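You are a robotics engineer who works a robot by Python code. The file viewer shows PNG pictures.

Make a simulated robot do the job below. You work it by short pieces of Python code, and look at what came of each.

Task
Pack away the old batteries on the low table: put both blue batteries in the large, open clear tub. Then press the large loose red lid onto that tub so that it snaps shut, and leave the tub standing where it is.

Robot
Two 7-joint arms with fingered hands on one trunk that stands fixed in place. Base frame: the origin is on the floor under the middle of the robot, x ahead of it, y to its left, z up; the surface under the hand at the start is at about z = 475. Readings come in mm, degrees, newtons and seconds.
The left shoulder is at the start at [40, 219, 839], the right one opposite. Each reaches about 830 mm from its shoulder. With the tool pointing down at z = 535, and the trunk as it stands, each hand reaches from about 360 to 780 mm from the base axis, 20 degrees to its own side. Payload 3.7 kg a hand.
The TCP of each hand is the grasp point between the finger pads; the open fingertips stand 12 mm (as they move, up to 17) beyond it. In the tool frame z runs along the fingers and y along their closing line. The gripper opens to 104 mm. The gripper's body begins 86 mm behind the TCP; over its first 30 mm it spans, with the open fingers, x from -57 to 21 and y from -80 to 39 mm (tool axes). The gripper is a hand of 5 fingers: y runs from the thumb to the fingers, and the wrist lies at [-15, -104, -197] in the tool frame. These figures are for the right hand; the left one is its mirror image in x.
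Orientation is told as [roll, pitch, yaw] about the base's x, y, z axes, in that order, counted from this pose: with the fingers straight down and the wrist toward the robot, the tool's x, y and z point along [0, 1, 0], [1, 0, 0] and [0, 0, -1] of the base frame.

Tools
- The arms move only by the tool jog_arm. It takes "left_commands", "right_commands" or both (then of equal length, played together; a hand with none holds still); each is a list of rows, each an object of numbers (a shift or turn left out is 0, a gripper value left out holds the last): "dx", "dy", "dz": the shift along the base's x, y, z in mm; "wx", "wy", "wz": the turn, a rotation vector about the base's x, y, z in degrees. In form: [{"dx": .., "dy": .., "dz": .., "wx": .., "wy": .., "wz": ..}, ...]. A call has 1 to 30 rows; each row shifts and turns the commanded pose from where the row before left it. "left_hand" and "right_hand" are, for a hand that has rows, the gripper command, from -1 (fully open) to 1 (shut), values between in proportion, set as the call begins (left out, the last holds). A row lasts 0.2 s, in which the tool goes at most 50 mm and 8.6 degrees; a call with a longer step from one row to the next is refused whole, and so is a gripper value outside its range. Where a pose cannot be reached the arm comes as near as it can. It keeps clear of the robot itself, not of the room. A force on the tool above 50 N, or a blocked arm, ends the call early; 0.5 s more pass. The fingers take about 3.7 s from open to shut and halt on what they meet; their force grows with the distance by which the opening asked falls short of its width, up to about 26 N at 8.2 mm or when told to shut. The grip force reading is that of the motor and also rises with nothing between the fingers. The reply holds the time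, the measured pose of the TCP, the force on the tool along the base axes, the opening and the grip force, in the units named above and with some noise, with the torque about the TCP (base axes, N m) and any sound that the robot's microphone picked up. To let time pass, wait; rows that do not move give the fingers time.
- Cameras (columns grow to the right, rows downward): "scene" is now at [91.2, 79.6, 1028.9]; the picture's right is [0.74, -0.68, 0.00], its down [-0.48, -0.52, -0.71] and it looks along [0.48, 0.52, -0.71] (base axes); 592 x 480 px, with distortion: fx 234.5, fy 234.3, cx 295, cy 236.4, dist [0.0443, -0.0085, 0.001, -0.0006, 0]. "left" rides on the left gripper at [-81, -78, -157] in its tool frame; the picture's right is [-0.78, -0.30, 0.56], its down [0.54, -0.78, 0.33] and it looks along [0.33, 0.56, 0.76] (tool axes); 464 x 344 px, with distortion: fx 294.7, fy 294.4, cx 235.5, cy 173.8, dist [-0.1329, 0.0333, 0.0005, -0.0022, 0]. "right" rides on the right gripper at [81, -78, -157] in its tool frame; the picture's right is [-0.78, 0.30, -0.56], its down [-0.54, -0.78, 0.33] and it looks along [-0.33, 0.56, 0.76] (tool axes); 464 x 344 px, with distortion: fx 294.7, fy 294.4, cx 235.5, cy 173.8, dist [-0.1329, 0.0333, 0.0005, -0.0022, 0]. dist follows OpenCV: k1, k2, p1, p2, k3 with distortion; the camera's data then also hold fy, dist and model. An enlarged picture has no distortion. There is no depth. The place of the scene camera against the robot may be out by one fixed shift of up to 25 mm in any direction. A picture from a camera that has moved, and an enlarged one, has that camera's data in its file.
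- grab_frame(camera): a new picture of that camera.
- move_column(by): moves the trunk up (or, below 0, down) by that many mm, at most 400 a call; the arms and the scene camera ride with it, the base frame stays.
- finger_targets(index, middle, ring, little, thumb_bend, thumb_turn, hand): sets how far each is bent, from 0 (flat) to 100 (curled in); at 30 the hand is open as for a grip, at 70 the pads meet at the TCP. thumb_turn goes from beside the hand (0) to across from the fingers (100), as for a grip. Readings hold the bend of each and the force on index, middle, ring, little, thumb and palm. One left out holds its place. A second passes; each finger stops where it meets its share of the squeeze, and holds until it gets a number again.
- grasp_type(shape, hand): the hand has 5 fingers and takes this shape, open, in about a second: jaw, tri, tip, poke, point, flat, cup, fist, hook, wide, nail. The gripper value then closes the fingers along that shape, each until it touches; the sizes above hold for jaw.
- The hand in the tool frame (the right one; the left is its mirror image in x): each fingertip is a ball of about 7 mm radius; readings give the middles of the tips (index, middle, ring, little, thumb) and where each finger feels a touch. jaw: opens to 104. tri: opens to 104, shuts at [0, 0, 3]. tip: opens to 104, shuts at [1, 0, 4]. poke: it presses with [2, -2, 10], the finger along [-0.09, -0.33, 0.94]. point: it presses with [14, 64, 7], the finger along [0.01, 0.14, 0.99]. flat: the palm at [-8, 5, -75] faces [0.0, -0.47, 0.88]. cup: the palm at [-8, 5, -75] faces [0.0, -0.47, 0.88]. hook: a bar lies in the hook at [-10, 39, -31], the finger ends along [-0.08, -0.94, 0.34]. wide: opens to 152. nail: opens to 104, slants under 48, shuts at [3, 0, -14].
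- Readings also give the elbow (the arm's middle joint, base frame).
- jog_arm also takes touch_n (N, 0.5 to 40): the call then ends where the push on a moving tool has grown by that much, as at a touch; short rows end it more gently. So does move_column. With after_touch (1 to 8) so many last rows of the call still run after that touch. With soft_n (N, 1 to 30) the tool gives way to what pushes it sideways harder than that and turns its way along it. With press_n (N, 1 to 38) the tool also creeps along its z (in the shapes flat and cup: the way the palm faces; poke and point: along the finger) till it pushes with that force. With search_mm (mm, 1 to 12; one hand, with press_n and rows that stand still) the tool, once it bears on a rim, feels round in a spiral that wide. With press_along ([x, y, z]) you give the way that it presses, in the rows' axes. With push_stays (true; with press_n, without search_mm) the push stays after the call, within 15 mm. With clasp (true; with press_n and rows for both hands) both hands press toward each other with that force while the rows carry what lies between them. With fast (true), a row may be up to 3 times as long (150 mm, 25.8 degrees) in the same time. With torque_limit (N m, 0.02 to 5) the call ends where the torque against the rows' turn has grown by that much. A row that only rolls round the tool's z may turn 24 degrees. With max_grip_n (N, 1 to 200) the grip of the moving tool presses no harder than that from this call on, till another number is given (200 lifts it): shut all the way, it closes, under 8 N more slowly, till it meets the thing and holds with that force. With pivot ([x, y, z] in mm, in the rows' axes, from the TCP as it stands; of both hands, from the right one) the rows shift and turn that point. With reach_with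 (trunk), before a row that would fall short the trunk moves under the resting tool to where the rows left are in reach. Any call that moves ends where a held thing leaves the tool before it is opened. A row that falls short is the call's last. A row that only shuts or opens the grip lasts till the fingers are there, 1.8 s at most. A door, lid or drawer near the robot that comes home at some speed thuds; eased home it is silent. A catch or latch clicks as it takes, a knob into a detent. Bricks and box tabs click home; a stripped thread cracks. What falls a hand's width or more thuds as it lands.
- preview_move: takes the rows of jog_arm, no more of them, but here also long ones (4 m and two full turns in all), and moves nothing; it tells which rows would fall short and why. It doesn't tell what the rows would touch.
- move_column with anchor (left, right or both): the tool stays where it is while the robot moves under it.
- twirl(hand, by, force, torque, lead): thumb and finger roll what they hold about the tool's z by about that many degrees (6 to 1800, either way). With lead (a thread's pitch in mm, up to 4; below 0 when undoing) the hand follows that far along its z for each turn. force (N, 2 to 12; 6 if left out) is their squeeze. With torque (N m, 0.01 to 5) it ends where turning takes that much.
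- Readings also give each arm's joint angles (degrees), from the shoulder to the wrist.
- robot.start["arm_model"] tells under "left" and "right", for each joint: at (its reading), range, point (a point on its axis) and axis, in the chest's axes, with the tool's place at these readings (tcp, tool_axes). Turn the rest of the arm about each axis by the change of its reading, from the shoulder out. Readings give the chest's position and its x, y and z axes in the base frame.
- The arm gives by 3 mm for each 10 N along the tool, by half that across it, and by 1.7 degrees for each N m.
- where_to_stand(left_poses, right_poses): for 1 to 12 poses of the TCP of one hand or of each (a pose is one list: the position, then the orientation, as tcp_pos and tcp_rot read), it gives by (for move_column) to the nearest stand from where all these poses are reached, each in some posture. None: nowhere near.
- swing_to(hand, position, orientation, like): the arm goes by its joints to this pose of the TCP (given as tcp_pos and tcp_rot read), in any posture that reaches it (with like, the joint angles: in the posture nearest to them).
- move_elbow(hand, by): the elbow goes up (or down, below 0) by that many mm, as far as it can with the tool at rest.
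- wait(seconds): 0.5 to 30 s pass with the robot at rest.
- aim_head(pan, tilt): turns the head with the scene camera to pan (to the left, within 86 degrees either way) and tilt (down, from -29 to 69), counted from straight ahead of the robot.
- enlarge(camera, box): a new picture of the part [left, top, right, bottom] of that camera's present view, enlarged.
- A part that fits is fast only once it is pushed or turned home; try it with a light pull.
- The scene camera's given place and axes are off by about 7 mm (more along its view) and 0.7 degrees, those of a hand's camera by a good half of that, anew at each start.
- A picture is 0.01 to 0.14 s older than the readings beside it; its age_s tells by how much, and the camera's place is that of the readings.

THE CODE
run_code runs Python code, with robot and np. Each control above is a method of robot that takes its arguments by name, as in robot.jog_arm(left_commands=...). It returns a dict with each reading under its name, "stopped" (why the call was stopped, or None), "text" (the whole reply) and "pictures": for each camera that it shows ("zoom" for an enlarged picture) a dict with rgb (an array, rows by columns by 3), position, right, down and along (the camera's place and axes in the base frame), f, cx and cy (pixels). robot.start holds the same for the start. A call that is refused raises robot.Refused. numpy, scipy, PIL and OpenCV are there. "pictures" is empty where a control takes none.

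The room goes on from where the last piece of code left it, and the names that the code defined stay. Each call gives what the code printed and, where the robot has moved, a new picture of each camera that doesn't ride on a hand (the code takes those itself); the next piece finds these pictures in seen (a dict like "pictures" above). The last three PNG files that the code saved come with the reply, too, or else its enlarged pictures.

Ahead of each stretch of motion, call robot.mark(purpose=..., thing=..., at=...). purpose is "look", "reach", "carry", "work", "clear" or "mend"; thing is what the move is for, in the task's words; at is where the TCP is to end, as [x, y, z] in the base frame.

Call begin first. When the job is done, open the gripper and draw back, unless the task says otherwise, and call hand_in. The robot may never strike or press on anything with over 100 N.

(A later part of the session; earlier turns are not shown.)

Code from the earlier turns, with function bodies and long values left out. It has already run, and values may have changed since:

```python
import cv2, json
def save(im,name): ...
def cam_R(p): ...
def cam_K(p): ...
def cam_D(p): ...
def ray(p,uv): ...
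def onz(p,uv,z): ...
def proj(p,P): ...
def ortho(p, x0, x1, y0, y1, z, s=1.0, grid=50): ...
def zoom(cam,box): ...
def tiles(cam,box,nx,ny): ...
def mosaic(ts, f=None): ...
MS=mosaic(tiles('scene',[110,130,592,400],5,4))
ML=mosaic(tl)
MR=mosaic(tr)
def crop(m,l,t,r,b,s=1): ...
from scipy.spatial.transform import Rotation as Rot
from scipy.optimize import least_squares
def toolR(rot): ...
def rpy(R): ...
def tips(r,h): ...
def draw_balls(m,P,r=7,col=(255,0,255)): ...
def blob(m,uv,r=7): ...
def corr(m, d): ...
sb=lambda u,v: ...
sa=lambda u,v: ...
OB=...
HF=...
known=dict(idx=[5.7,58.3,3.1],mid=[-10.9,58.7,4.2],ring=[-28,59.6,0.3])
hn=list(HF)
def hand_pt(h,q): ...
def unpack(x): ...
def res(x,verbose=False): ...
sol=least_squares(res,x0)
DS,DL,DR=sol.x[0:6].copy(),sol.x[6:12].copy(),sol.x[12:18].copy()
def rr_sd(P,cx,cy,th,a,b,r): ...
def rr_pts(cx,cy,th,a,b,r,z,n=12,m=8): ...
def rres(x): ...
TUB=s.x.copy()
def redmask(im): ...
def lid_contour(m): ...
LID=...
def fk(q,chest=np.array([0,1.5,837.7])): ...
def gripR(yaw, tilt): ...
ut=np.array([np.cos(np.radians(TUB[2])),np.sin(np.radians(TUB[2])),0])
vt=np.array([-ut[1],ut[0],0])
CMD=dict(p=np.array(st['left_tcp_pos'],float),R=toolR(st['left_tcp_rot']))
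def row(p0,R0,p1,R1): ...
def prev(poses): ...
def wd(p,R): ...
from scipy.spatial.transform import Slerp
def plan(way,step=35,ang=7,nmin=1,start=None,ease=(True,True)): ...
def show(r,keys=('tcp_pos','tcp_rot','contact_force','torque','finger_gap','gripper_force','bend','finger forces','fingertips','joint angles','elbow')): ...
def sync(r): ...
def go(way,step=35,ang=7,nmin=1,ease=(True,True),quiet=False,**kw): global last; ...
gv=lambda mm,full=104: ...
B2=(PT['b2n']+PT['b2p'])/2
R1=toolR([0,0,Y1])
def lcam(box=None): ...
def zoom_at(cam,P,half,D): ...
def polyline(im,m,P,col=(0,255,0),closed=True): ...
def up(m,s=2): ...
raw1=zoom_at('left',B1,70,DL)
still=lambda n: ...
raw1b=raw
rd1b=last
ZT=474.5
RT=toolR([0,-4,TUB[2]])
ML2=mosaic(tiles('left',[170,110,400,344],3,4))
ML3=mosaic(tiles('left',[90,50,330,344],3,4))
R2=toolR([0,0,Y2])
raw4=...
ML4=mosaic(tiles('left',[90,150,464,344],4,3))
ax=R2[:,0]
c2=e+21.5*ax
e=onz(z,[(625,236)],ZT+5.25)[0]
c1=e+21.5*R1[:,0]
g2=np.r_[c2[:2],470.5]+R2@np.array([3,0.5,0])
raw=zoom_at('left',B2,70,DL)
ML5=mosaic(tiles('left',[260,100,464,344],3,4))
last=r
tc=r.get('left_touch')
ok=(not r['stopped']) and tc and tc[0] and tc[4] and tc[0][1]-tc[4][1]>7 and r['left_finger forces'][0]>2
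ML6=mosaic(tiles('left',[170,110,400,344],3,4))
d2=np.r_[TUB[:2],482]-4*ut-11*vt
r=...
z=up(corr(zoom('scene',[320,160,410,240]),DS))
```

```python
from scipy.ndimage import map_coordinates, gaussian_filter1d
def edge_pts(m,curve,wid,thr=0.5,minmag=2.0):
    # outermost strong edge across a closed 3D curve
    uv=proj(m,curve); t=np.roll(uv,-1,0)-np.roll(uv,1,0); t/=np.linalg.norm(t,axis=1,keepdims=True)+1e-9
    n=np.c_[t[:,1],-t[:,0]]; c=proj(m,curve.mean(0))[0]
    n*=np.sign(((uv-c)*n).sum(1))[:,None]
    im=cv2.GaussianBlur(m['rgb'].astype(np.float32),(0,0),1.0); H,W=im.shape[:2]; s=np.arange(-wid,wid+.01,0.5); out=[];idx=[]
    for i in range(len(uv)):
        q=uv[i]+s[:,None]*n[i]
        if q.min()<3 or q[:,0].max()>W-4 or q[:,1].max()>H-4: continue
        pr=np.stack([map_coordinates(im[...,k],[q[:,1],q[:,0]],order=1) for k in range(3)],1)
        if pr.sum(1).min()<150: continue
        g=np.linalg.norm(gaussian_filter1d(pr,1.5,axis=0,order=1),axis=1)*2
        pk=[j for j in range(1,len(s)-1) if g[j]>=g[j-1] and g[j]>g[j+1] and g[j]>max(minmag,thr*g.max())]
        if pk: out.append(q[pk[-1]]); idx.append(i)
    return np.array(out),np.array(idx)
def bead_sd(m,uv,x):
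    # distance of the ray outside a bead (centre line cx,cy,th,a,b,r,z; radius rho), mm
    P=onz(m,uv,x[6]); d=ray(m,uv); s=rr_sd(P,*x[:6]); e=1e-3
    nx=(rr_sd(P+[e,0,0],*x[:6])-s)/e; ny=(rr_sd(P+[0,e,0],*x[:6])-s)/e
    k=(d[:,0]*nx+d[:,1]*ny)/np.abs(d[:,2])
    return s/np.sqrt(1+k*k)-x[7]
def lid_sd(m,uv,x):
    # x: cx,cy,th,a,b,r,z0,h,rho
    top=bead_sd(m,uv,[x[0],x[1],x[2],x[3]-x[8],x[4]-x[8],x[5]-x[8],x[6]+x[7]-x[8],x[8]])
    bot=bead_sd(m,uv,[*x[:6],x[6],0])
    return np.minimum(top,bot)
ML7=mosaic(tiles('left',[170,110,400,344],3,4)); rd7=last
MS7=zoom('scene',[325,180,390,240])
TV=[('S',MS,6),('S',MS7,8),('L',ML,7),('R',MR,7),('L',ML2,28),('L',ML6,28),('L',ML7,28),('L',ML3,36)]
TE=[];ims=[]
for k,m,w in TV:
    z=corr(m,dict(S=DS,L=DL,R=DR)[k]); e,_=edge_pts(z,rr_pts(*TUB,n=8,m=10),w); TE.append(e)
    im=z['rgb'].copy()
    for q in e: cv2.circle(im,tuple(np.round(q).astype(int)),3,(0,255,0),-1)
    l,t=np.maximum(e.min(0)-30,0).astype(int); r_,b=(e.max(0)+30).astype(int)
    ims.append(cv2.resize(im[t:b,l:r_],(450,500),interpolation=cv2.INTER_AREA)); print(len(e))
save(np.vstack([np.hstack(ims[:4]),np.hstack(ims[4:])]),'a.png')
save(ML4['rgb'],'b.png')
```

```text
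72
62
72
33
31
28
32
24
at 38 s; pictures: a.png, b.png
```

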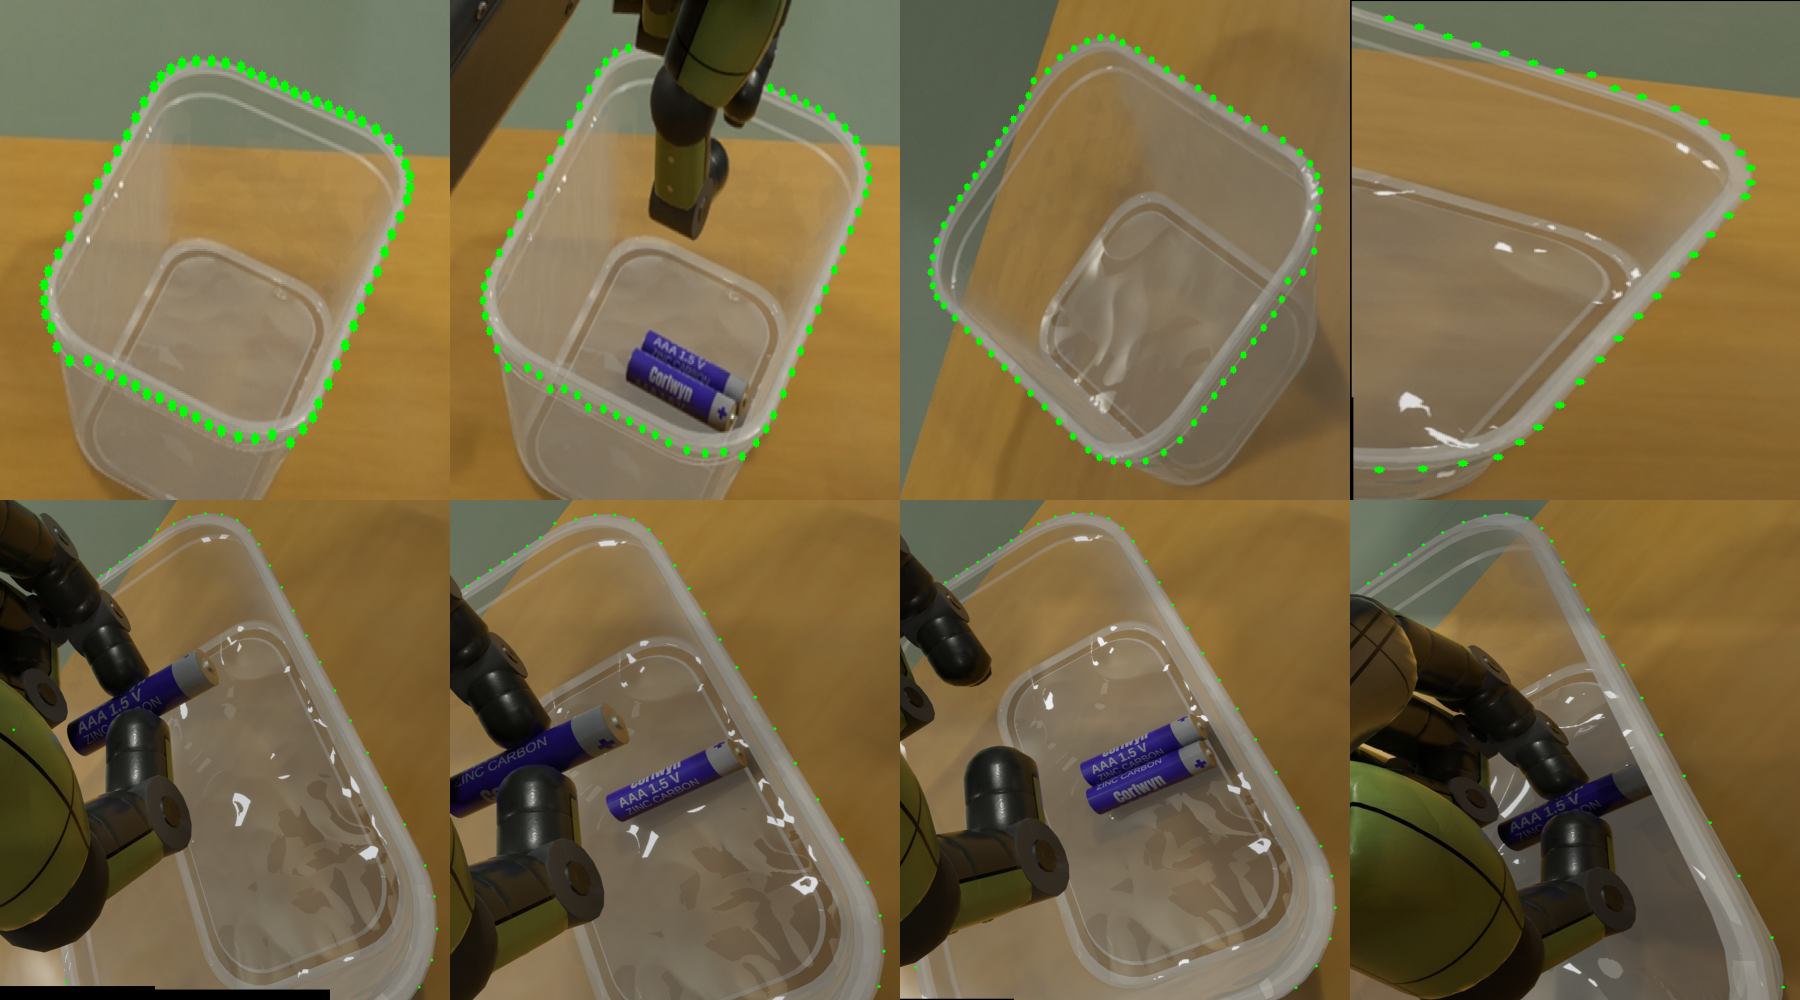

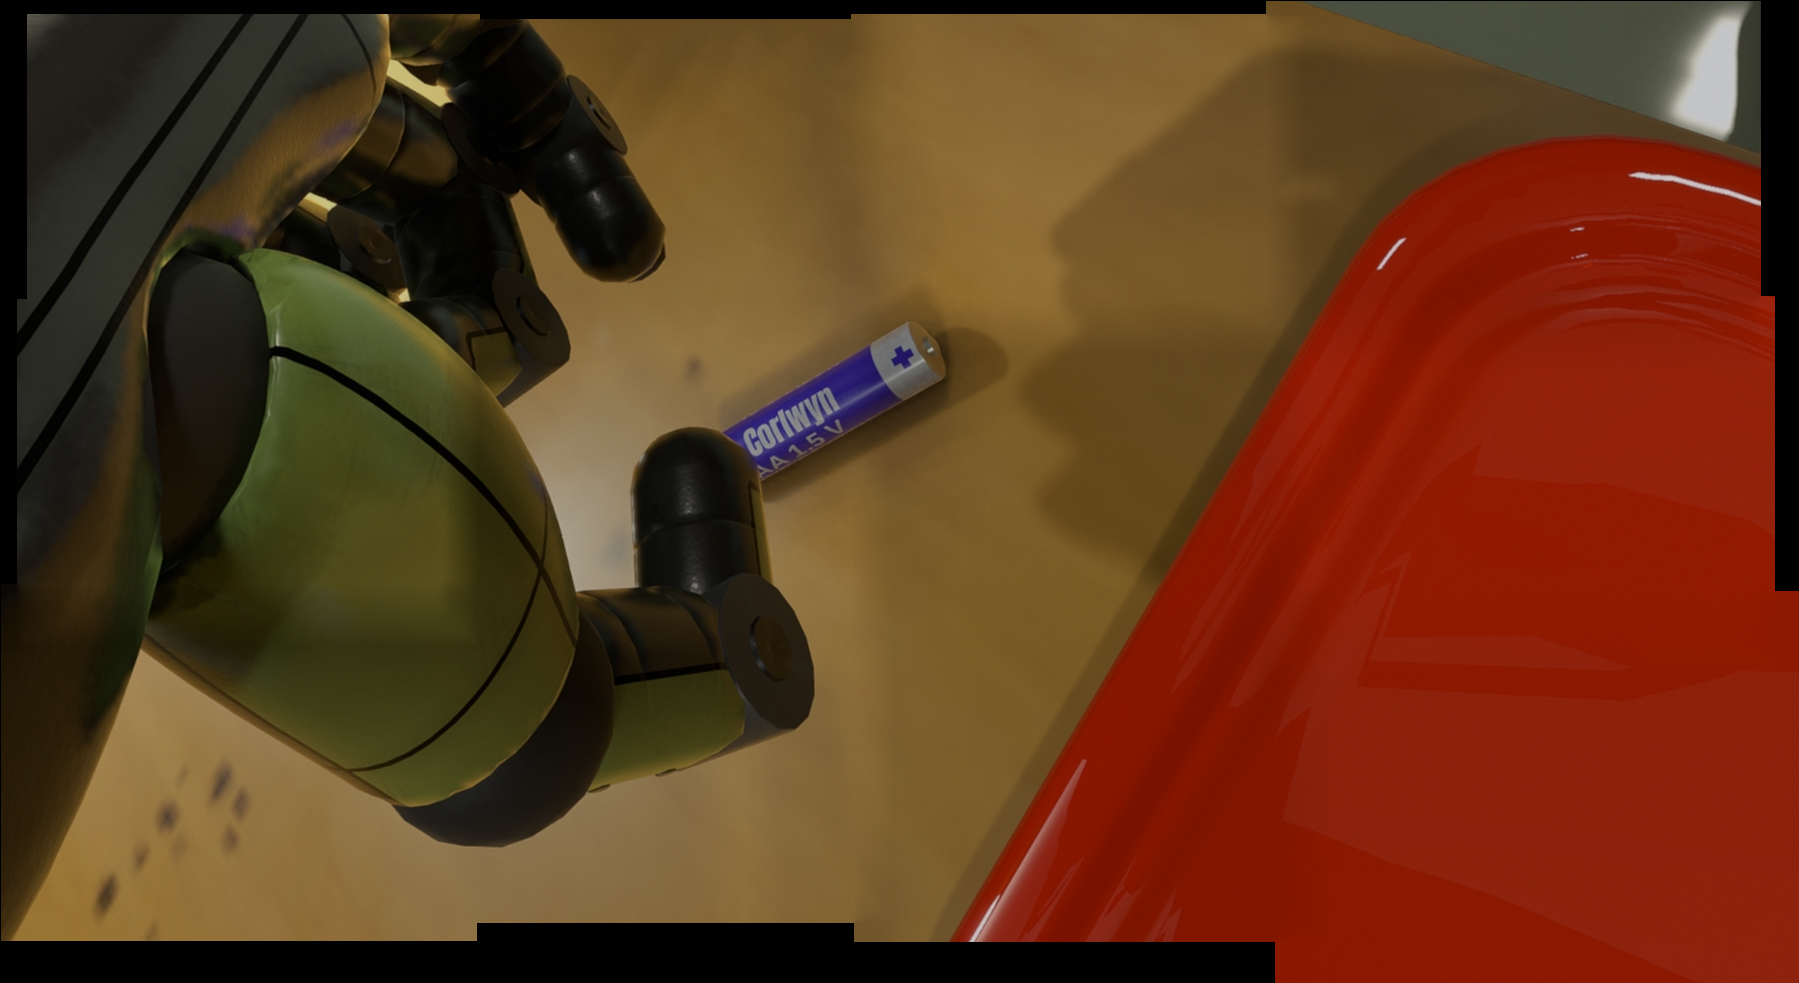

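```python
def lid_edge(m,n=70):
    c=lid_contour(m); H,W=m['rgb'].shape[:2]
    dark=cv2.dilate((m['rgb'].sum(2)<8).astype(np.uint8),np.ones((11,11),np.uint8))
    k=(c[:,0]>5)&(c[:,1]>5)&(c[:,0]<W-6)&(c[:,1]<H-6)
    c=c[k]; c=c[dark[c[:,1].astype(int),c[:,0].astype(int)]==0]
    return c[::max(1,len(c)//n)]
views=[('S',MS),('S',MS7),('L',ML),('R',MR),('L',ML2),('L',ML6),('L',ML7),('L',ML3),('L',ML4),('L',ML5),('L',up(raw1)),('L',up(raw1b))]
LE={0:lid_edge(MS,120),3:lid_edge(MR),8:lid_edge(ML4),9:lid_edge(ML5)}
vi=dict(S=0,L=2,R=3)
OB2=[(vi[c],n,uv) for c,n,uv in OB]
for n,uv in dict(I=(693,368),E=(221,782),F=(241,803),G=(231,840),D=(167,817),C=(141,857),B=(106,895)).items(): OB2.append((8,n,blob(ML4,uv,12)))
OB2+=[(8,'b2p',np.array([927,350])),(10,'b1p',np.array([625,236])),(11,'b1p',np.array([680,196]))]
x_old=sol.x.copy(); n0=len(x_old); nv=len(views)
def unpack2(x):
    c,zt,P,H=unpack(x[:n0]); D=dict(S=x[0:6],L=x[6:12],R=x[12:18])
    cs=[corr(m,D[k]+x[n0+6*i:n0+6*i+6]) for i,(k,m) in enumerate(views)]
    o=n0+6*nv; tub=x[o:o+8]; lid=np.r_[x[o+8:o+14],zt,x[o+14:o+16]]
    return cs,zt,P,H,tub,lid
rob=lambda r:np.sign(r)*np.sqrt(np.log1p(r*r/2)*2)
def res2(x):
    cs,zt,P,H,tub,lid=unpack2(x); r=[x[0:3]/12,x[3:6]/0.5]
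    for o in (6,12): r+=[x[o:o+3]/np.array([2.5,2.5,4.5]),x[o+3:o+6]/0.35]
    r.append([(zt-474.8)/0.4,(tub[7]-2)/0.5,(lid[8]-2.5)/0.7])
    r.append(x[n0:n0+6*nv]/np.tile([.6,.6,.6,.1,.1,.1],nv))
    for v,n,uv in OB2: r.append((proj(cs[v],P[n])[0]-uv)/((3 if n[0] in 'bc' else 1.0)*(2 if v>=8 else 1)))
    for n in hn:
        for (cam,h),uv in zip((('L','left'),('R','right'),('S','left'),('S','right')),HF[n]):
            if uv is not None: r.append((proj(cs[vi[cam]],hand_pt(h,H[n]))[0]-uv)/(3 if (cam,h)==('S','left') else 6))
        if n in known: r.append((H[n]-known[n])/1.0)
    for i,e in enumerate(TE): r.append(rob(bead_sd(cs[i],e,tub)/0.4))
    for i,e in LE.items(): r.append(rob(lid_sd(cs[i],e,lid)/0.4))
    return np.concatenate(r)
x0=np.r_[x_old,np.zeros(6*nv),TUB[:3],81,54,26,531,2,LID,10,2.5]
sol2=least_squares(res2,x0,x_scale='jac',max_nfev=40)
sd=np.sqrt(np.diag(np.linalg.inv(sol2.jac.T@sol2.jac)))
cs,zt,P2,H2,TB,LD=unpack2(sol2.x)
print(sol2.cost,len(sol2.fun)); print(sol2.x[:19].round(2)); print(sd[:19].round(2))
print(sol2.x[n0:n0+6*nv].reshape(-1,6).round(2))
print('tub',TB.round(2),sd[-16:-8].round(2)); print('lid',LD.round(2),sd[-8:].round(2))
print({k:v.round(1) for k,v in H2.items()})
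```

```text
240.24772994200265 967
[  3.12  -6.98  16.08  -0.08   0.1   -0.11  -0.93   2.38   9.57   0.17   0.25   0.32  -2.16   1.81   0.8   -0.25   0.25  -0.17 474.89]
[1.16 1.11 1.04 0.11 0.11 0.11 0.5  0.48 0.59 0.12 0.1  0.09 0.85 0.85 1.04 0.13 0.13 0.11 0.38]
[[ 0.16  0.13 -0.05 -0.02  0.01 -0.03]
 [-0.15 -0.15  0.09  0.01 -0.    0.02]
 [-0.34 -1.17  0.28  0.06 -0.06 -0.03]
 [-0.12  0.11  0.01 -0.02  0.02 -0.01]
 [-0.02  0.45 -0.12 -0.04 -0.03 -0.05]
 [-0.49 -0.12 -0.06  0.02 -0.06  0.  ]
 [-0.41  0.28  0.31 -0.   -0.03  0.02]
 [ 0.34  0.21  0.17  0.01  0.1   0.08]
 [ 0.31  0.39  0.01 -0.03  0.05  0.  ]
 [ 0.84  0.07 -0.44 -0.    0.07  0.01]
 [ 0.06 -0.16  0.01  0.02  0.01 -0.  ]
 [-0.35  0.18  0.02 -0.01 -0.03  0.  ]]
tub [687.31 414.    16.18  80.34  53.91  26.56 531.27   2.36] [0.59 0.47 0.1  0.57 0.39 0.56 0.55 0.36]
lid [385.09 159.44  44.87  84.65  58.46  29.52 474.89   6.26   2.68] [0.46 0.33 0.1  0.17 0.13 0.23 0.63 0.69]
{'td': array([  9.7, -53. , -18.7]), 's1': array([  1.6, -52.9, -43.1]), 's2': array([  0.9, -56.2, -33.3]), 'cr': array([ 18.7, -36.2, -65.7]), 'pip': array([ 15.6,  45.5, -35.3]), 'dip': array([ 13.2,  54.7, -10.8]), 'idx': array([ 6. , 58.9,  3. ]), 'mid': array([-10.9,  59.1,   4.1]), 'ring': array([-27.8,  60.1,   0.2])}
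at 38 s; pictures: none, as the robot has not moved
```

```python
DS,DL,DR=sol2.x[0:6].copy(),sol2.x[6:12].copy(),sol2.x[12:18].copy(); ZT=474.9
ut=np.array([np.cos(np.radians(TB[2])),np.sin(np.radians(TB[2])),0]); vt=np.array([-ut[1],ut[0],0])
ul=np.array([np.cos(np.radians(LD[2])),np.sin(np.radians(LD[2])),0]); vl=np.array([-ul[1],ul[0],0])
TILT=20; OFF=43
RL=gripR(LD[2]-90,TILT); gl=np.r_[LD[:2],ZT+7]-OFF*ul
RP=gripR(TB[2]-90,TILT); gp=np.r_[TB[:2],537]-OFF*ut
print(RL[:,2],wd(gl,RL),wd(gp,RP))
sync(last); p=CMD['p']; hov=gl+[0,0,45]
sl=Slerp([0,1],Rot.from_matrix([CMD['R'],RL]))
wayL=[(np.r_[p[:2]+0.3*(hov[:2]-p[:2]),575],sl(0.3).as_matrix()),(np.r_[p[:2]+0.75*(hov[:2]-p[:2]),558],sl(0.78).as_matrix()),(hov,RL)]
print(robot.preview_move(left_commands=plan(wayL+[(gl,RL)])[0])['text'])
print(prev(wayL+[(gl,RL),(gl+[0,0,80],RL),(gp+[0,0,30],RP),(gp,RP)])['text'])
```

```text
[ 0.24238617  0.24130214 -0.93969262] 268.6292153520663 601.0801433088063
every row is in reach
left fingertips at the last pose, as now bent (base frame): [[363.0, 111.0, 493.0], [347.0, 125.0, 530.0], [354.0, 137.0, 542.0], [359.0, 143.0, 552.0], [338.0, 136.0, 495.0]]
every row is in reach
left fingertips at the last pose, as now bent (base frame): [[645.0, 383.0, 548.0], [638.0, 403.0, 585.0], [650.0, 410.0, 597.0], [657.0, 413.0, 608.0], [635.0, 417.0, 550.0]]
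at 38 s; pictures: scene
```

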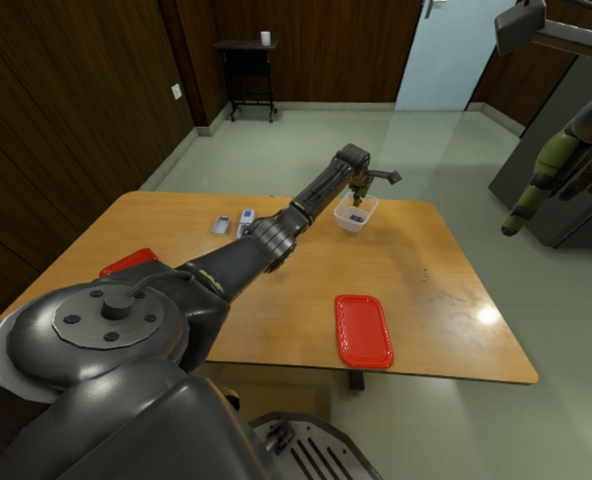

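```python
TILT=21
RL=gripR(LD[2]-90,TILT); gl=np.r_[LD[:2],ZT+7]-OFF*ul
hov=gl+[0,0,40]; p=CMD['p']
sl=Slerp([0,1],Rot.from_matrix([CMD['R'],RL]))
wayL=[(np.r_[p[:2]+0.3*(hov[:2]-p[:2]),570],sl(0.3).as_matrix()),(np.r_[p[:2]+0.75*(hov[:2]-p[:2]),555],sl(0.78).as_matrix()),(hov,RL)]
robot.mark(purpose='reach',thing='large red lid',at=[float(v) for v in gl])
r=robot.grasp_type(shape='wide',hand='left'); show(r); rd_wide=r
r=go(wayL,step=35,ang=6.5,left_hand=gv(131,152),max_grip_n=200)
save(up(lcam())['rgb'],'a.png')
```

```text
t 38.5 stopped: None
   left_tcp_pos: [683.5, 403.4, 559.3]
   left_tcp_rot: [0.1, -4.1, 16.5]
   left_contact_force: [0.9, -0.4, 0.4]
   left_torque: [0.02, -0.01, -0.01]
   left_finger_gap: 150.3
   left_gripper_force: 0.1
   left_shape: wide
   left_bend: [15.0, 17.0, 17.0, 13.0, 0.0, 100.0]
   left_finger forces: [0.1, 0.1, 0.1, 0.0, 0.1, 0.0]
   left_fingertips: [[-5.0, 80.6, -13.1], [11.0, 81.1, -11.6], [29.4, 79.4, -14.1], [45.5, 69.1, -28.6], [1.1, -82.2, -12.9]]
   left_joint angles: [53.1, 26.2, -14.2, 56.3, 18.9, -66.8, 13.4]
   left_elbow: [280.4, 356.5, 682.1]
   chest position: [2.4, 1.4, 839.7]
t 42.5 stopped: None
   left_tcp_pos: [356.0, 131.2, 521.6]
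   left_tcp_rot: [20.8, -0.1, -45.0]
   left_contact_force: [0.1, -0.3, -1.4]
   left_torque: [0.0, 0.02, 0.02]
   left_finger_gap: 131.8
   left_gripper_force: 0.0
   left_shape: wide
   left_bend: [23.0, 23.0, 21.0, 12.0, 0.0, 100.0]
   left_finger forces: [0.0, 0.0, 0.0, 0.0, 0.1, 0.1]
   left_fingertips: [[-5.3, 71.8, -6.1], [10.2, 71.3, -4.9], [26.2, 73.1, -8.1], [43.1, 70.6, -28.6], [-0.7, -72.5, -6.0]]
   left_joint angles: [11.3, 34.4, -38.4, 140.5, 13.5, -87.0, 3.1]
   left_elbow: [107.4, 387.0, 575.9]
   left joints allow a turn about the tool's z of: [260.0, -100.0]
   chest position: [0.4, 0.6, 837.9]
at 43 s; pictures: scene, a.png
```

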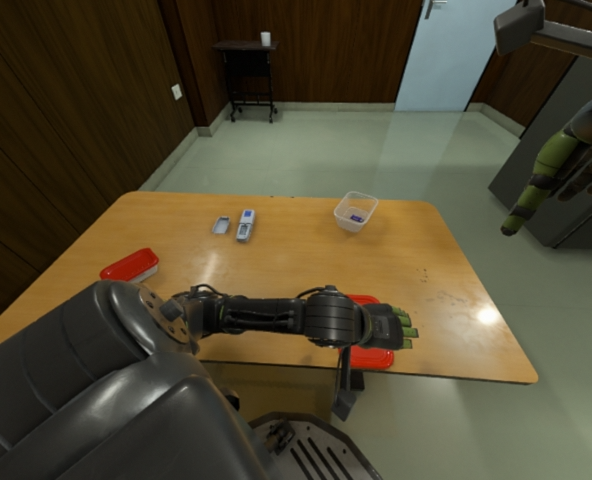

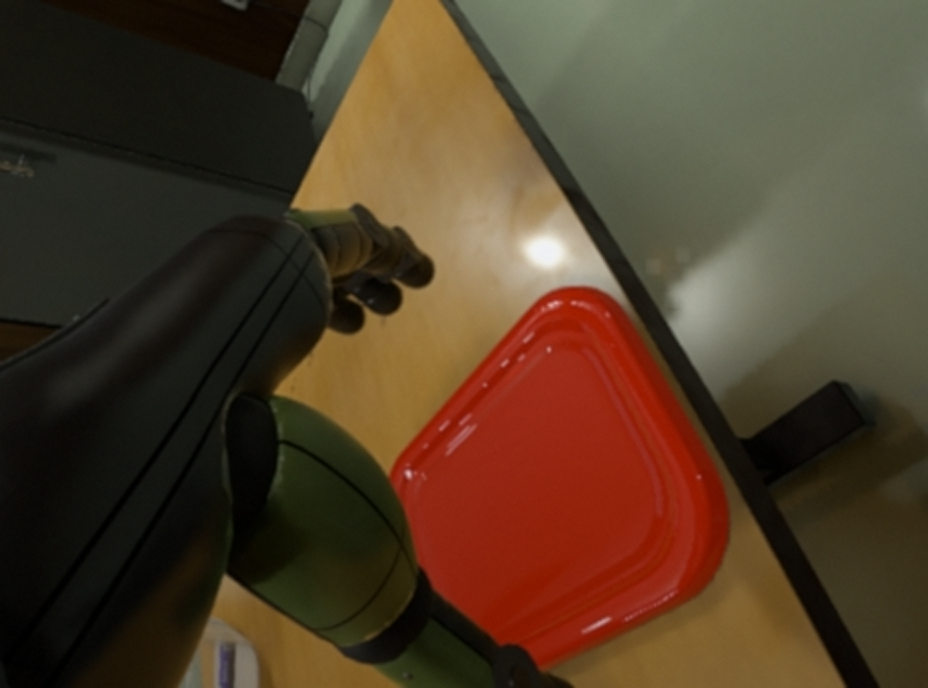

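```python
ML8=mosaic(tiles('left',[160,95,390,344],3,4)); rd8=last
z=corr(ML8,DL)
e=lid_edge(ML8,200); s0=lid_sd(z,e,LD); e=e[np.abs(s0)<4]; print(len(e),s0.round(1))
def rs(x):
    zz=corr(ML8,DL+x[8:14]); lid=np.r_[x[:6],ZT,x[6:8]]
    out=[rob(lid_sd(zz,e,lid)/0.3),x[8:14]/np.array([1,1,1,.15,.15,.15]),[(x[7]-2.5)/1]]
    for j,(i,ee) in enumerate(LE.items()):
        l2=lid.copy(); l2[:2]+=x[14+2*j:16+2*j]; out+=[rob(lid_sd(cs[i],ee,l2)/0.4),x[14+2*j:16+2*j]/1.0]
    return np.concatenate(out)
s=least_squares(rs,np.r_[LD[:6],8,2.5,np.zeros(14)]); print(s.x.round(2),s.cost)
LD2=np.r_[s.x[:6],ZT,s.x[6:8]]
zz=corr(ML8,DL+s.x[8:14]); zz=draw_balls(zz,tips(last,'left')); im=zz['rgb']
polyline(im,zz,rr_pts(*LD2[:6],ZT)); polyline(im,zz,rr_pts(*LD2[:6],ZT+LD2[7]),(255,255,0)); save(im,'a.png')
s1=least_squares(lambda x:rob(lid_sd(z,e,np.r_[x[:3],LD2[3:6],x[3],LD2[7:]])/0.3),np.r_[LD2[:3],ZT]); print(s1.x.round(2),s1.cost)
T=tips(last,'left')-np.r_[s1.x[:2],ZT]; print(np.c_[T@ul,T@vl,T[:,2]].round(1))
```

```text
162 [  1.1   0.8   0.7   0.8   1.    1.    1.1   1.    1.    1.1   1.1   1.2   1.2   1.3   1.3   1.3   1.2   1.3   1.3   1.3   1.2   1.3   1.3   1.3
   1.2   1.3   1.3   1.4   1.3   1.3   1.3   1.4   1.3   1.3   1.3   1.2   1.3   1.3   1.4   1.2   1.3   1.3   1.3   1.    1.    1.    1.    1.
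   0.5  -1.1  -2.9  -4.6  -6.   -7.4  -8.4  -9.4 -10.  -10.7 -10.8 -10.8 -10.9 -10.7 -10.5 -10.6 -10.4 -10.4 -10.1  -9.9 -11.3 -12.3 -12.7 -13.1
 -13.5 -14.2 -15.8 -17.1 -18.4 -20.  -21.6 -33.9 -32.7 -30.6 -28.3 -26.2 -24.2 -22.4 -20.3 -18.2 -16.3 -15.3 -14.9 -14.1 -13.1 -11.8 -10.1  -8.3
  -6.5  -4.7  -3.1  -1.6  -0.4  -0.3  -0.2  -0.3  -0.3  -0.2  -0.2  -0.1  -0.2  -0.2  -0.1  -0.2  -0.2  -0.1  -0.1  -0.2  -0.1  -0.1  -0.1  -0.2
  -0.1  -0.1  -0.2  -0.1  -0.1  -0.2  -0.1  -0.1  -0.2  -0.1  -0.1  -0.1  -0.1  -0.1  -0.1  -0.    0.    0.1   0.3   0.3   0.2   0.2   0.4   0.4
   0.4   0.4   0.5   0.5   0.5   0.5   0.6   0.7   0.7   0.7   0.6   0.7   0.8   0.8   0.8   0.7   0.8   0.9   0.9   0.8   0.9   1.    1.    1.
   1.    1.    1.    1.    1.    1.    1.    1.    1.    1.    1.1   1.    1.    1.1   1.    1.    1.1   1.    1.    1.1   1.    1.    1.    1.1
   1.    1.    1.1   1.    1.    1.1   1.    1.    1.1   1.3   1.2   1.4   1.4   1.5   1.5   1.3   1.3]
[384.74 159.3   44.88  84.38  58.3   29.61   7.41   2.87   0.06   0.66   1.58  -0.14  -0.02  -0.02  -0.01   0.04   0.53   0.14   0.29   0.18   0.34
   0.31] 143.18693165293257
[383.69 158.09  44.75 475.96] 23.78927362449344
[[-45.6 -71.3  50.6]
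 [-30.6 -70.8  55. ]
 [-16.8 -72.5  63.7]
 [ -8.3 -70.   88.9]
 [-41.5  73.   51.9]]
at 43 s; pictures: a.png
```

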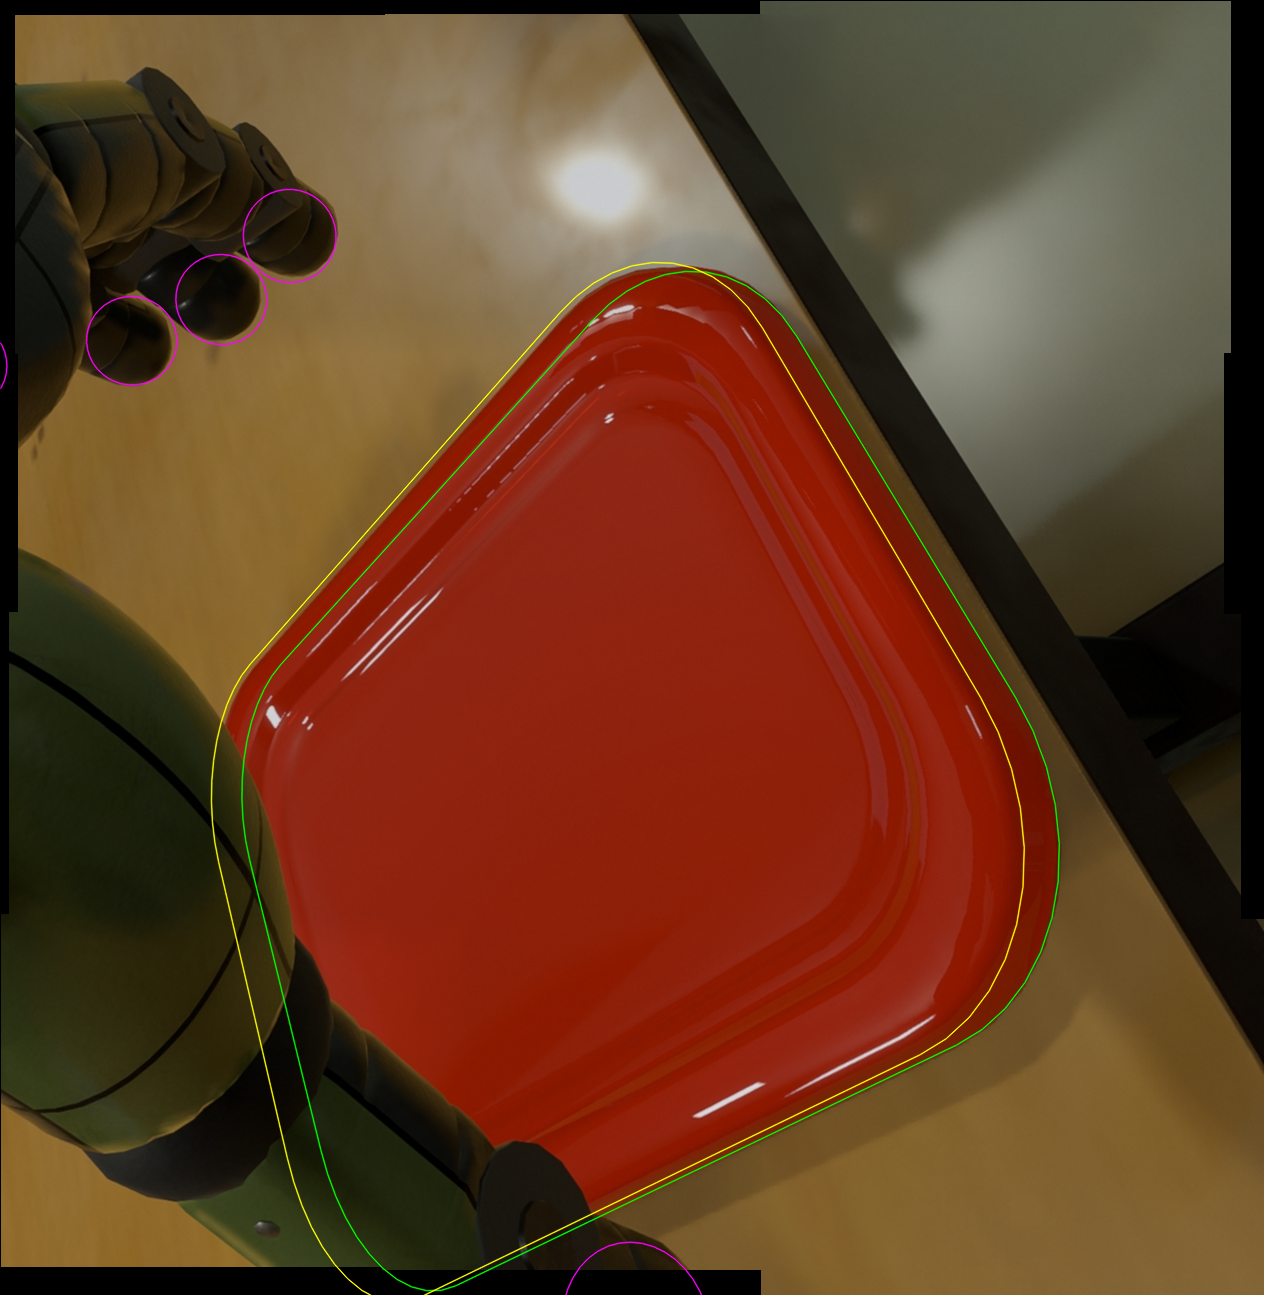

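```python
sync(last)
tgt=CMD['p']-2.5*ul-0.5*vl-[0,0,39.5]
r=go([(tgt,RL)],step=16,quiet=True); print(r['stopped'],r['left_tcp_pos'],r['left_contact_force'],r['left_elbow'],r['left_finger forces'])
T=tips(last,'left')-np.r_[s1.x[:2],ZT]; print(np.c_[T@ul,T@vl,T[:,2]].round(1))
r=robot.jog_arm(left_commands=still(4),press_n=2.5,press_along=[0,0,-1]); last=r; show(r)
T=tips(last,'left')-np.r_[s1.x[:2],ZT]; print(np.c_[T@ul,T@vl,T[:,2]].round(1))
save(up(lcam())['rgb'],'a.png')
save(up(zoom('left',[180,100,280,175]))['rgb'],'b.png')
```

```text
None [354.4, 126.6, 480.9] [-0.7, 0.6, 0.6] [86.8, 392.0, 574.9] [0.0, 0.0, 0.0, 0.1, 0.1, 0.0]
[[-49.9 -73.5   9.8]
 [-35.  -72.9  14.2]
 [-21.2 -74.7  22.9]
 [-12.7 -72.2  48. ]
 [-45.9  70.8  11.4]]
t 45.1 stopped: None
   left_tcp_pos: [355.0, 125.8, 477.8]
   left_tcp_rot: [20.8, -0.1, -45.0]
   left_contact_force: [-0.3, -0.2, 0.5]
   left_mean force: [0.18, -0.03, -0.06]
   left_torque: [-0.03, 0.02, -0.01]
   left_finger_gap: 131.8
   left_gripper_force: 0.0
   left_shape: wide
   left_bend: [23.0, 23.0, 21.0, 12.0, 0.0, 100.0]
   left_finger forces: [0.0, 0.0, 0.0, 0.0, 0.0, 0.0]
   left_fingertips: [[-5.3, 71.8, -6.1], [10.2, 71.3, -4.9], [26.2, 73.1, -8.1], [43.1, 70.6, -28.6], [-0.7, -72.5, -6.0]]
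   left_joint angles: [6.2, 34.9, -41.0, 135.2, 7.8, -78.0, 3.5]
   left_elbow: [83.2, 388.3, 572.1]
   left joints allow a turn about the tool's z of: [260.0, -90.0]
   chest position: [0.3, 0.6, 837.9]
[[-50.1 -74.5   6.8]
 [-35.2 -73.9  11.2]
 [-21.3 -75.7  19.9]
 [-12.8 -73.1  45.1]
 [-46.1  69.9   8.1]]
at 45 s; pictures: scene, a.png, b.png
```

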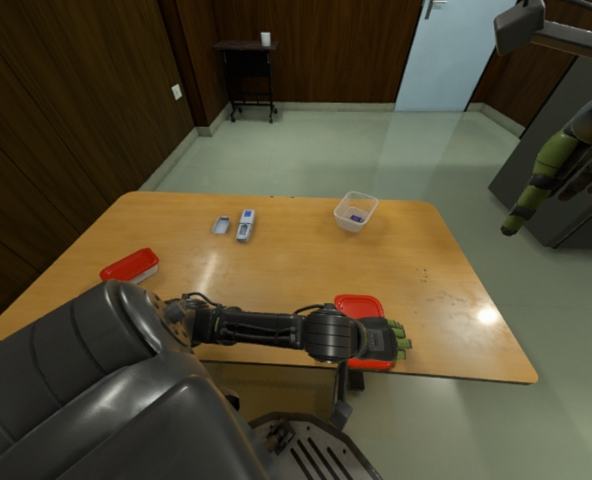

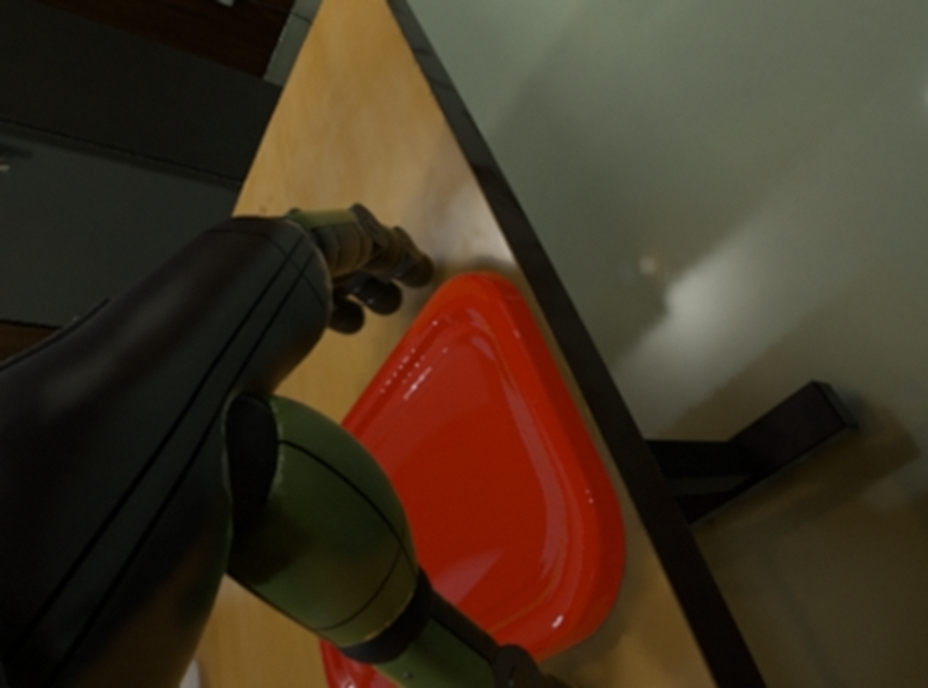

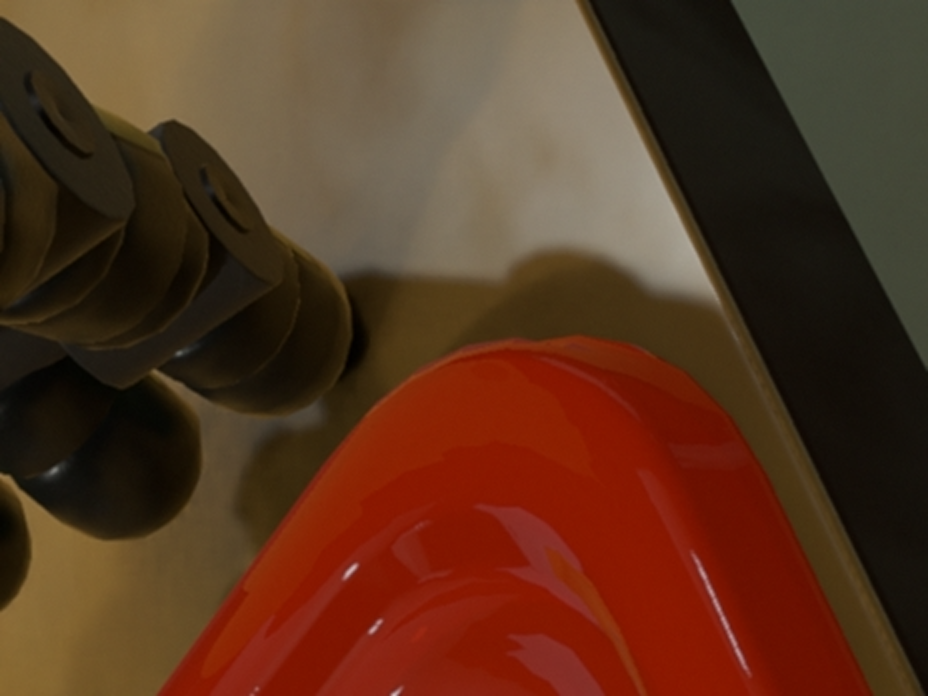

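```python
ML9=mosaic(tiles('left',[140,95,330,344],3,4)); rd9=last
rows=[dict(dx=float(1.0*vl[0]),dy=float(1.0*vl[1]),dz=1.0)]*2+still(4)
r=robot.jog_arm(left_commands=rows,left_hand=gv(107,152),max_grip_n=18,press_n=4,press_along=[0,0,-1]); last=r; show(r)
def rel(r,c,u,v):
    T=tips(r,'left')-c; print(np.c_[T@u,T@v,T[:,2]].round(1))
    for q in r.get('left_touch') or []:
        if q:
            T=np.array(r['left_tcp_pos'])+toolR(r['left_tcp_rot'])@np.array(q)-c; print('touch',np.round([T@u,T@v,T[2]],1))
        else: print('touch -')
rel(last,np.r_[s1.x[:2],ZT],ul,vl)
save(up(lcam())['rgb'],'a.png')
save(up(zoom('left',[180,100,280,175]))['rgb'],'b.png')
```

```text
t 46.7 stopped: None
   left_tcp_pos: [353.4, 128.0, 481.6]
   left_tcp_rot: [20.9, -0.1, -45.3]
   left_contact_force: [-0.2, 0.3, 4.6]
   left_mean force: [-1.1, 0.34, 5.13]
   left_torque: [-0.03, -0.09, -0.06]
   left_finger_gap: 114.3
   left_gripper_force: 17.9
   left_shape: wide
   left_bend: [27.0, 28.0, 30.0, 31.0, 38.0, 97.0]
   left_finger forces: [9.6, 4.9, 0.0, 0.0, 16.4, 0.0]
   left_fingertips: [[-5.3, 64.3, -1.0], [11.1, 63.9, 1.0], [26.8, 60.3, -0.2], [43.1, 57.1, -19.4], [0.0, -60.6, 0.4]]
   left_touch: [[-5.6, 60.7, -2.0], [10.5, 61.2, 4.4], -, -, [0.1, -57.3, 0.1]]
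   left_joint angles: [6.3, 35.3, -40.7, 136.1, 8.4, -78.6, 3.3]
   left_elbow: [83.3, 391.9, 574.3]
   left joints allow a turn about the tool's z of: [260.0, -90.0]
   chest position: [0.0, 0.6, 837.9]
[[-48.2 -64.2   5.9]
 [-32.2 -63.9   9.8]
 [-17.9 -60.3  16.6]
 [ -9.5 -57.1  40.3]
 [-42.4  60.6   6.2]]
touch [-48.8 -60.6   6.7]
touch [-31.5 -61.2   6.4]
touch -
touch -
touch [-42.4  57.3   6.5]
at 47 s; pictures: scene, a.png, b.png
```

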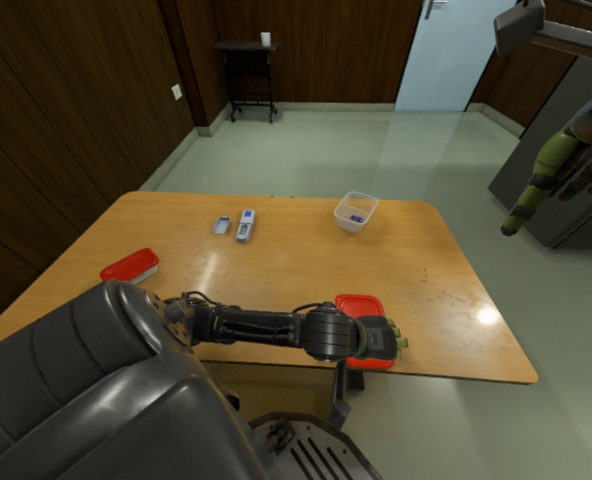

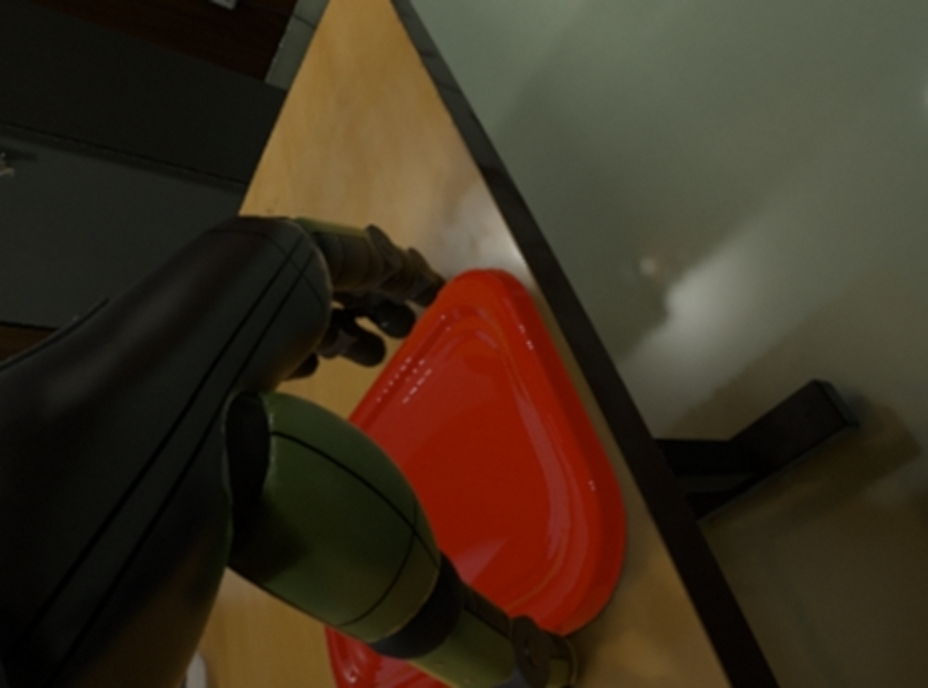

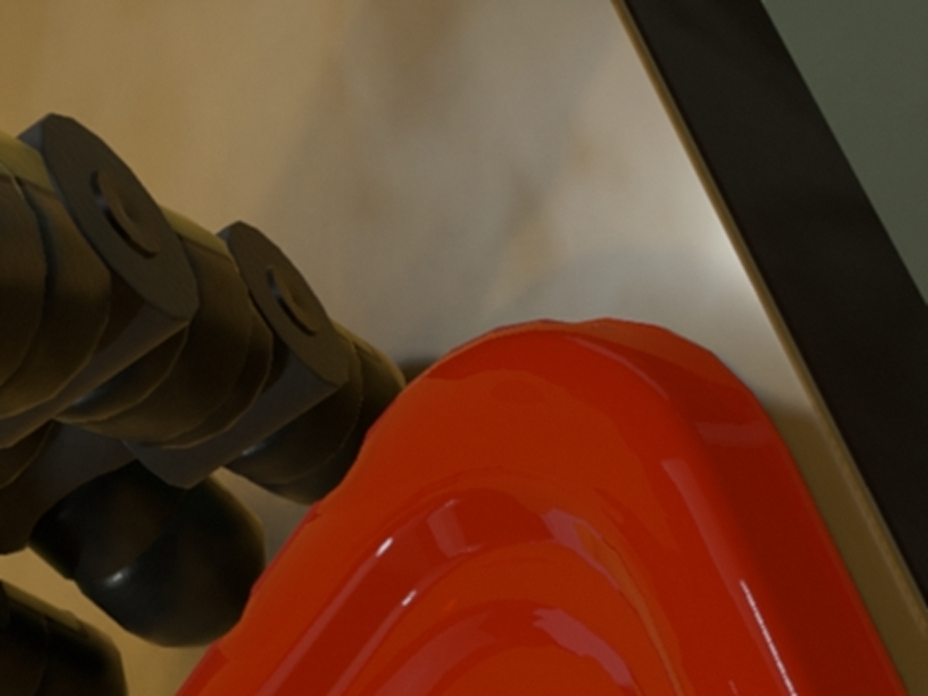

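```python
def in_frame(m,c,R):
    q=dict(m); q['position']=(np.array(m['position'])-c)@R
    for k in ('right','down','along'): q[k]=np.array(m[k])@R
    return q
def lidR(x): return Rot.from_euler('ZYX',[x[3],x[4],x[5]],degrees=True).as_matrix()
LSH=np.r_[0,0,0,LD2[3:6],0,LD2[7:]]
def fit_lid(ms,x0,es=None,prior=(10,10,10,5,10,10)):
    es=es or [lid_edge(m,250) for m in ms]; x=np.array(x0,float)
    for thr,sg in ((5,1.5),(2,0.5),(1.0,0.3)):
        sel=[e[np.abs(lid_sd(in_frame(m,x[:3],lidR(x)),e,LSH))<thr] for m,e in zip(ms,es)]
        f=lambda y:np.concatenate([rob(lid_sd(in_frame(m,y[:3],lidR(y)),e,LSH)/sg) for m,e in zip(ms,sel) if len(e)]+[(y-x0)/np.array(prior)])
        s=least_squares(f,x); x=s.x
    print('n',[len(e) for e in sel],[len(e) for e in es],'rms',(np.sqrt(2*s.cost/len(s.fun))*sg).round(2),'sd',np.sqrt(np.diag(np.linalg.inv(s.jac.T@s.jac))).round(2))
    return x
def draw_lid(im,m,x):
    for h,col in ((0,(0,255,0)),(LSH[7],(255,255,0))):
        polyline(im,m,rr_pts(*LSH[:6],h)@lidR(x).T+x[:3],col)
def tool_of(r): return np.array(r['left_tcp_pos'],float),toolR(r['left_tcp_rot'])
def lid_in_tool(x,r):
    p,R=tool_of(r); return R.T@(x[:3]-p),R.T@lidR(x)
def lid_pred(g,r):
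    p,R=tool_of(r); return np.r_[p+R@g[0],Rot.from_matrix(R@g[1]).as_euler('ZYX',degrees=True)]
x9=fit_lid([corr(ML9,DL)],np.r_[s1.x[:2],ZT,44.8,0,0]); print('before',x9.round(2))
ML10=mosaic(tiles('left',[140,95,330,344],3,4)); rd10=last
x10=fit_lid([corr(ML10,DL)],x9); print('gripped',x10.round(2)); G=lid_in_tool(x10,last); print(G[0])
sync(last)
RP=gripR(TB[2]-90,TILT); gp=np.r_[TB[:2],537]-OFF*ut
robot.mark(purpose='carry',thing='large red lid',at=[float(v) for v in gp])
r=go([(CMD['p']+[0,0,24],CMD['R'])],step=7,ease=(True,False))
ML11=mosaic(tiles('left',[140,95,330,344],3,4)); rd11=last
xp=lid_pred(G,last); x11=fit_lid([corr(ML11,DL)],xp); print('pred',xp.round(2),'\nlifted',x11.round(2))
z=corr(ML11,DL); im=z['rgb'].copy(); draw_lid(im,z,x11); save(im,'a.png')
```

```text
n [192] [277] rms 0.13 sd [0.3  0.12 0.42 0.22 0.2  0.21]
before [384.44 158.44 475.88  44.83  -0.08  -0.04]
n [182] [265] rms 0.13 sd [0.45 0.15 0.6  0.27 0.23 0.28]
gripped [385.1  158.02 477.51  44.77  -0.26   0.78]
[39.31728403  0.94940425 19.39350716]
t 48.0 stopped: stopped in row 5 (left hand): the held thing left the tool; the commanded pose is now the measured one
   left_tcp_pos: [352.0, 129.5, 504.0]
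   left_tcp_rot: [20.8, 0.1, -45.2]
   left_contact_force: [-0.8, 0.9, 1.3]
   left_torque: [-0.03, -0.04, 0.0]
   left_finger_gap: 106.4
   left_gripper_force: 0.1
   left_shape: wide
   left_bend: [31.0, 30.0, 30.0, 31.0, 34.0, 100.0]
   left_finger forces: [0.0, 0.1, 0.0, 0.0, 0.0, 0.0]
   left_fingertips: [[-6.2, 59.1, 2.8], [10.8, 60.5, 3.0], [26.7, 60.5, -1.4], [42.8, 56.0, -19.6], [0.1, -60.2, 0.6]]
   left_joint angles: [8.9, 34.8, -39.6, 139.1, 11.0, -83.9, 3.2]
   left_elbow: [95.2, 390.0, 574.7]
   left joints allow a turn about the tool's z of: [260.0, -100.0]
   chest position: [0.4, 0.6, 837.9]
   stopped in row 5 (left hand): the held thing left the tool; the commanded pose is now the measured one
n [179] [260] rms 0.13 sd [0.3  0.11 0.44 0.17 0.17 0.22]
pred [383.63 159.58 499.83  44.86  -0.16   0.98] 
lifted [394.81 147.01 475.61  45.37  -0.39   0.14]
at 48 s; pictures: scene, a.png
```

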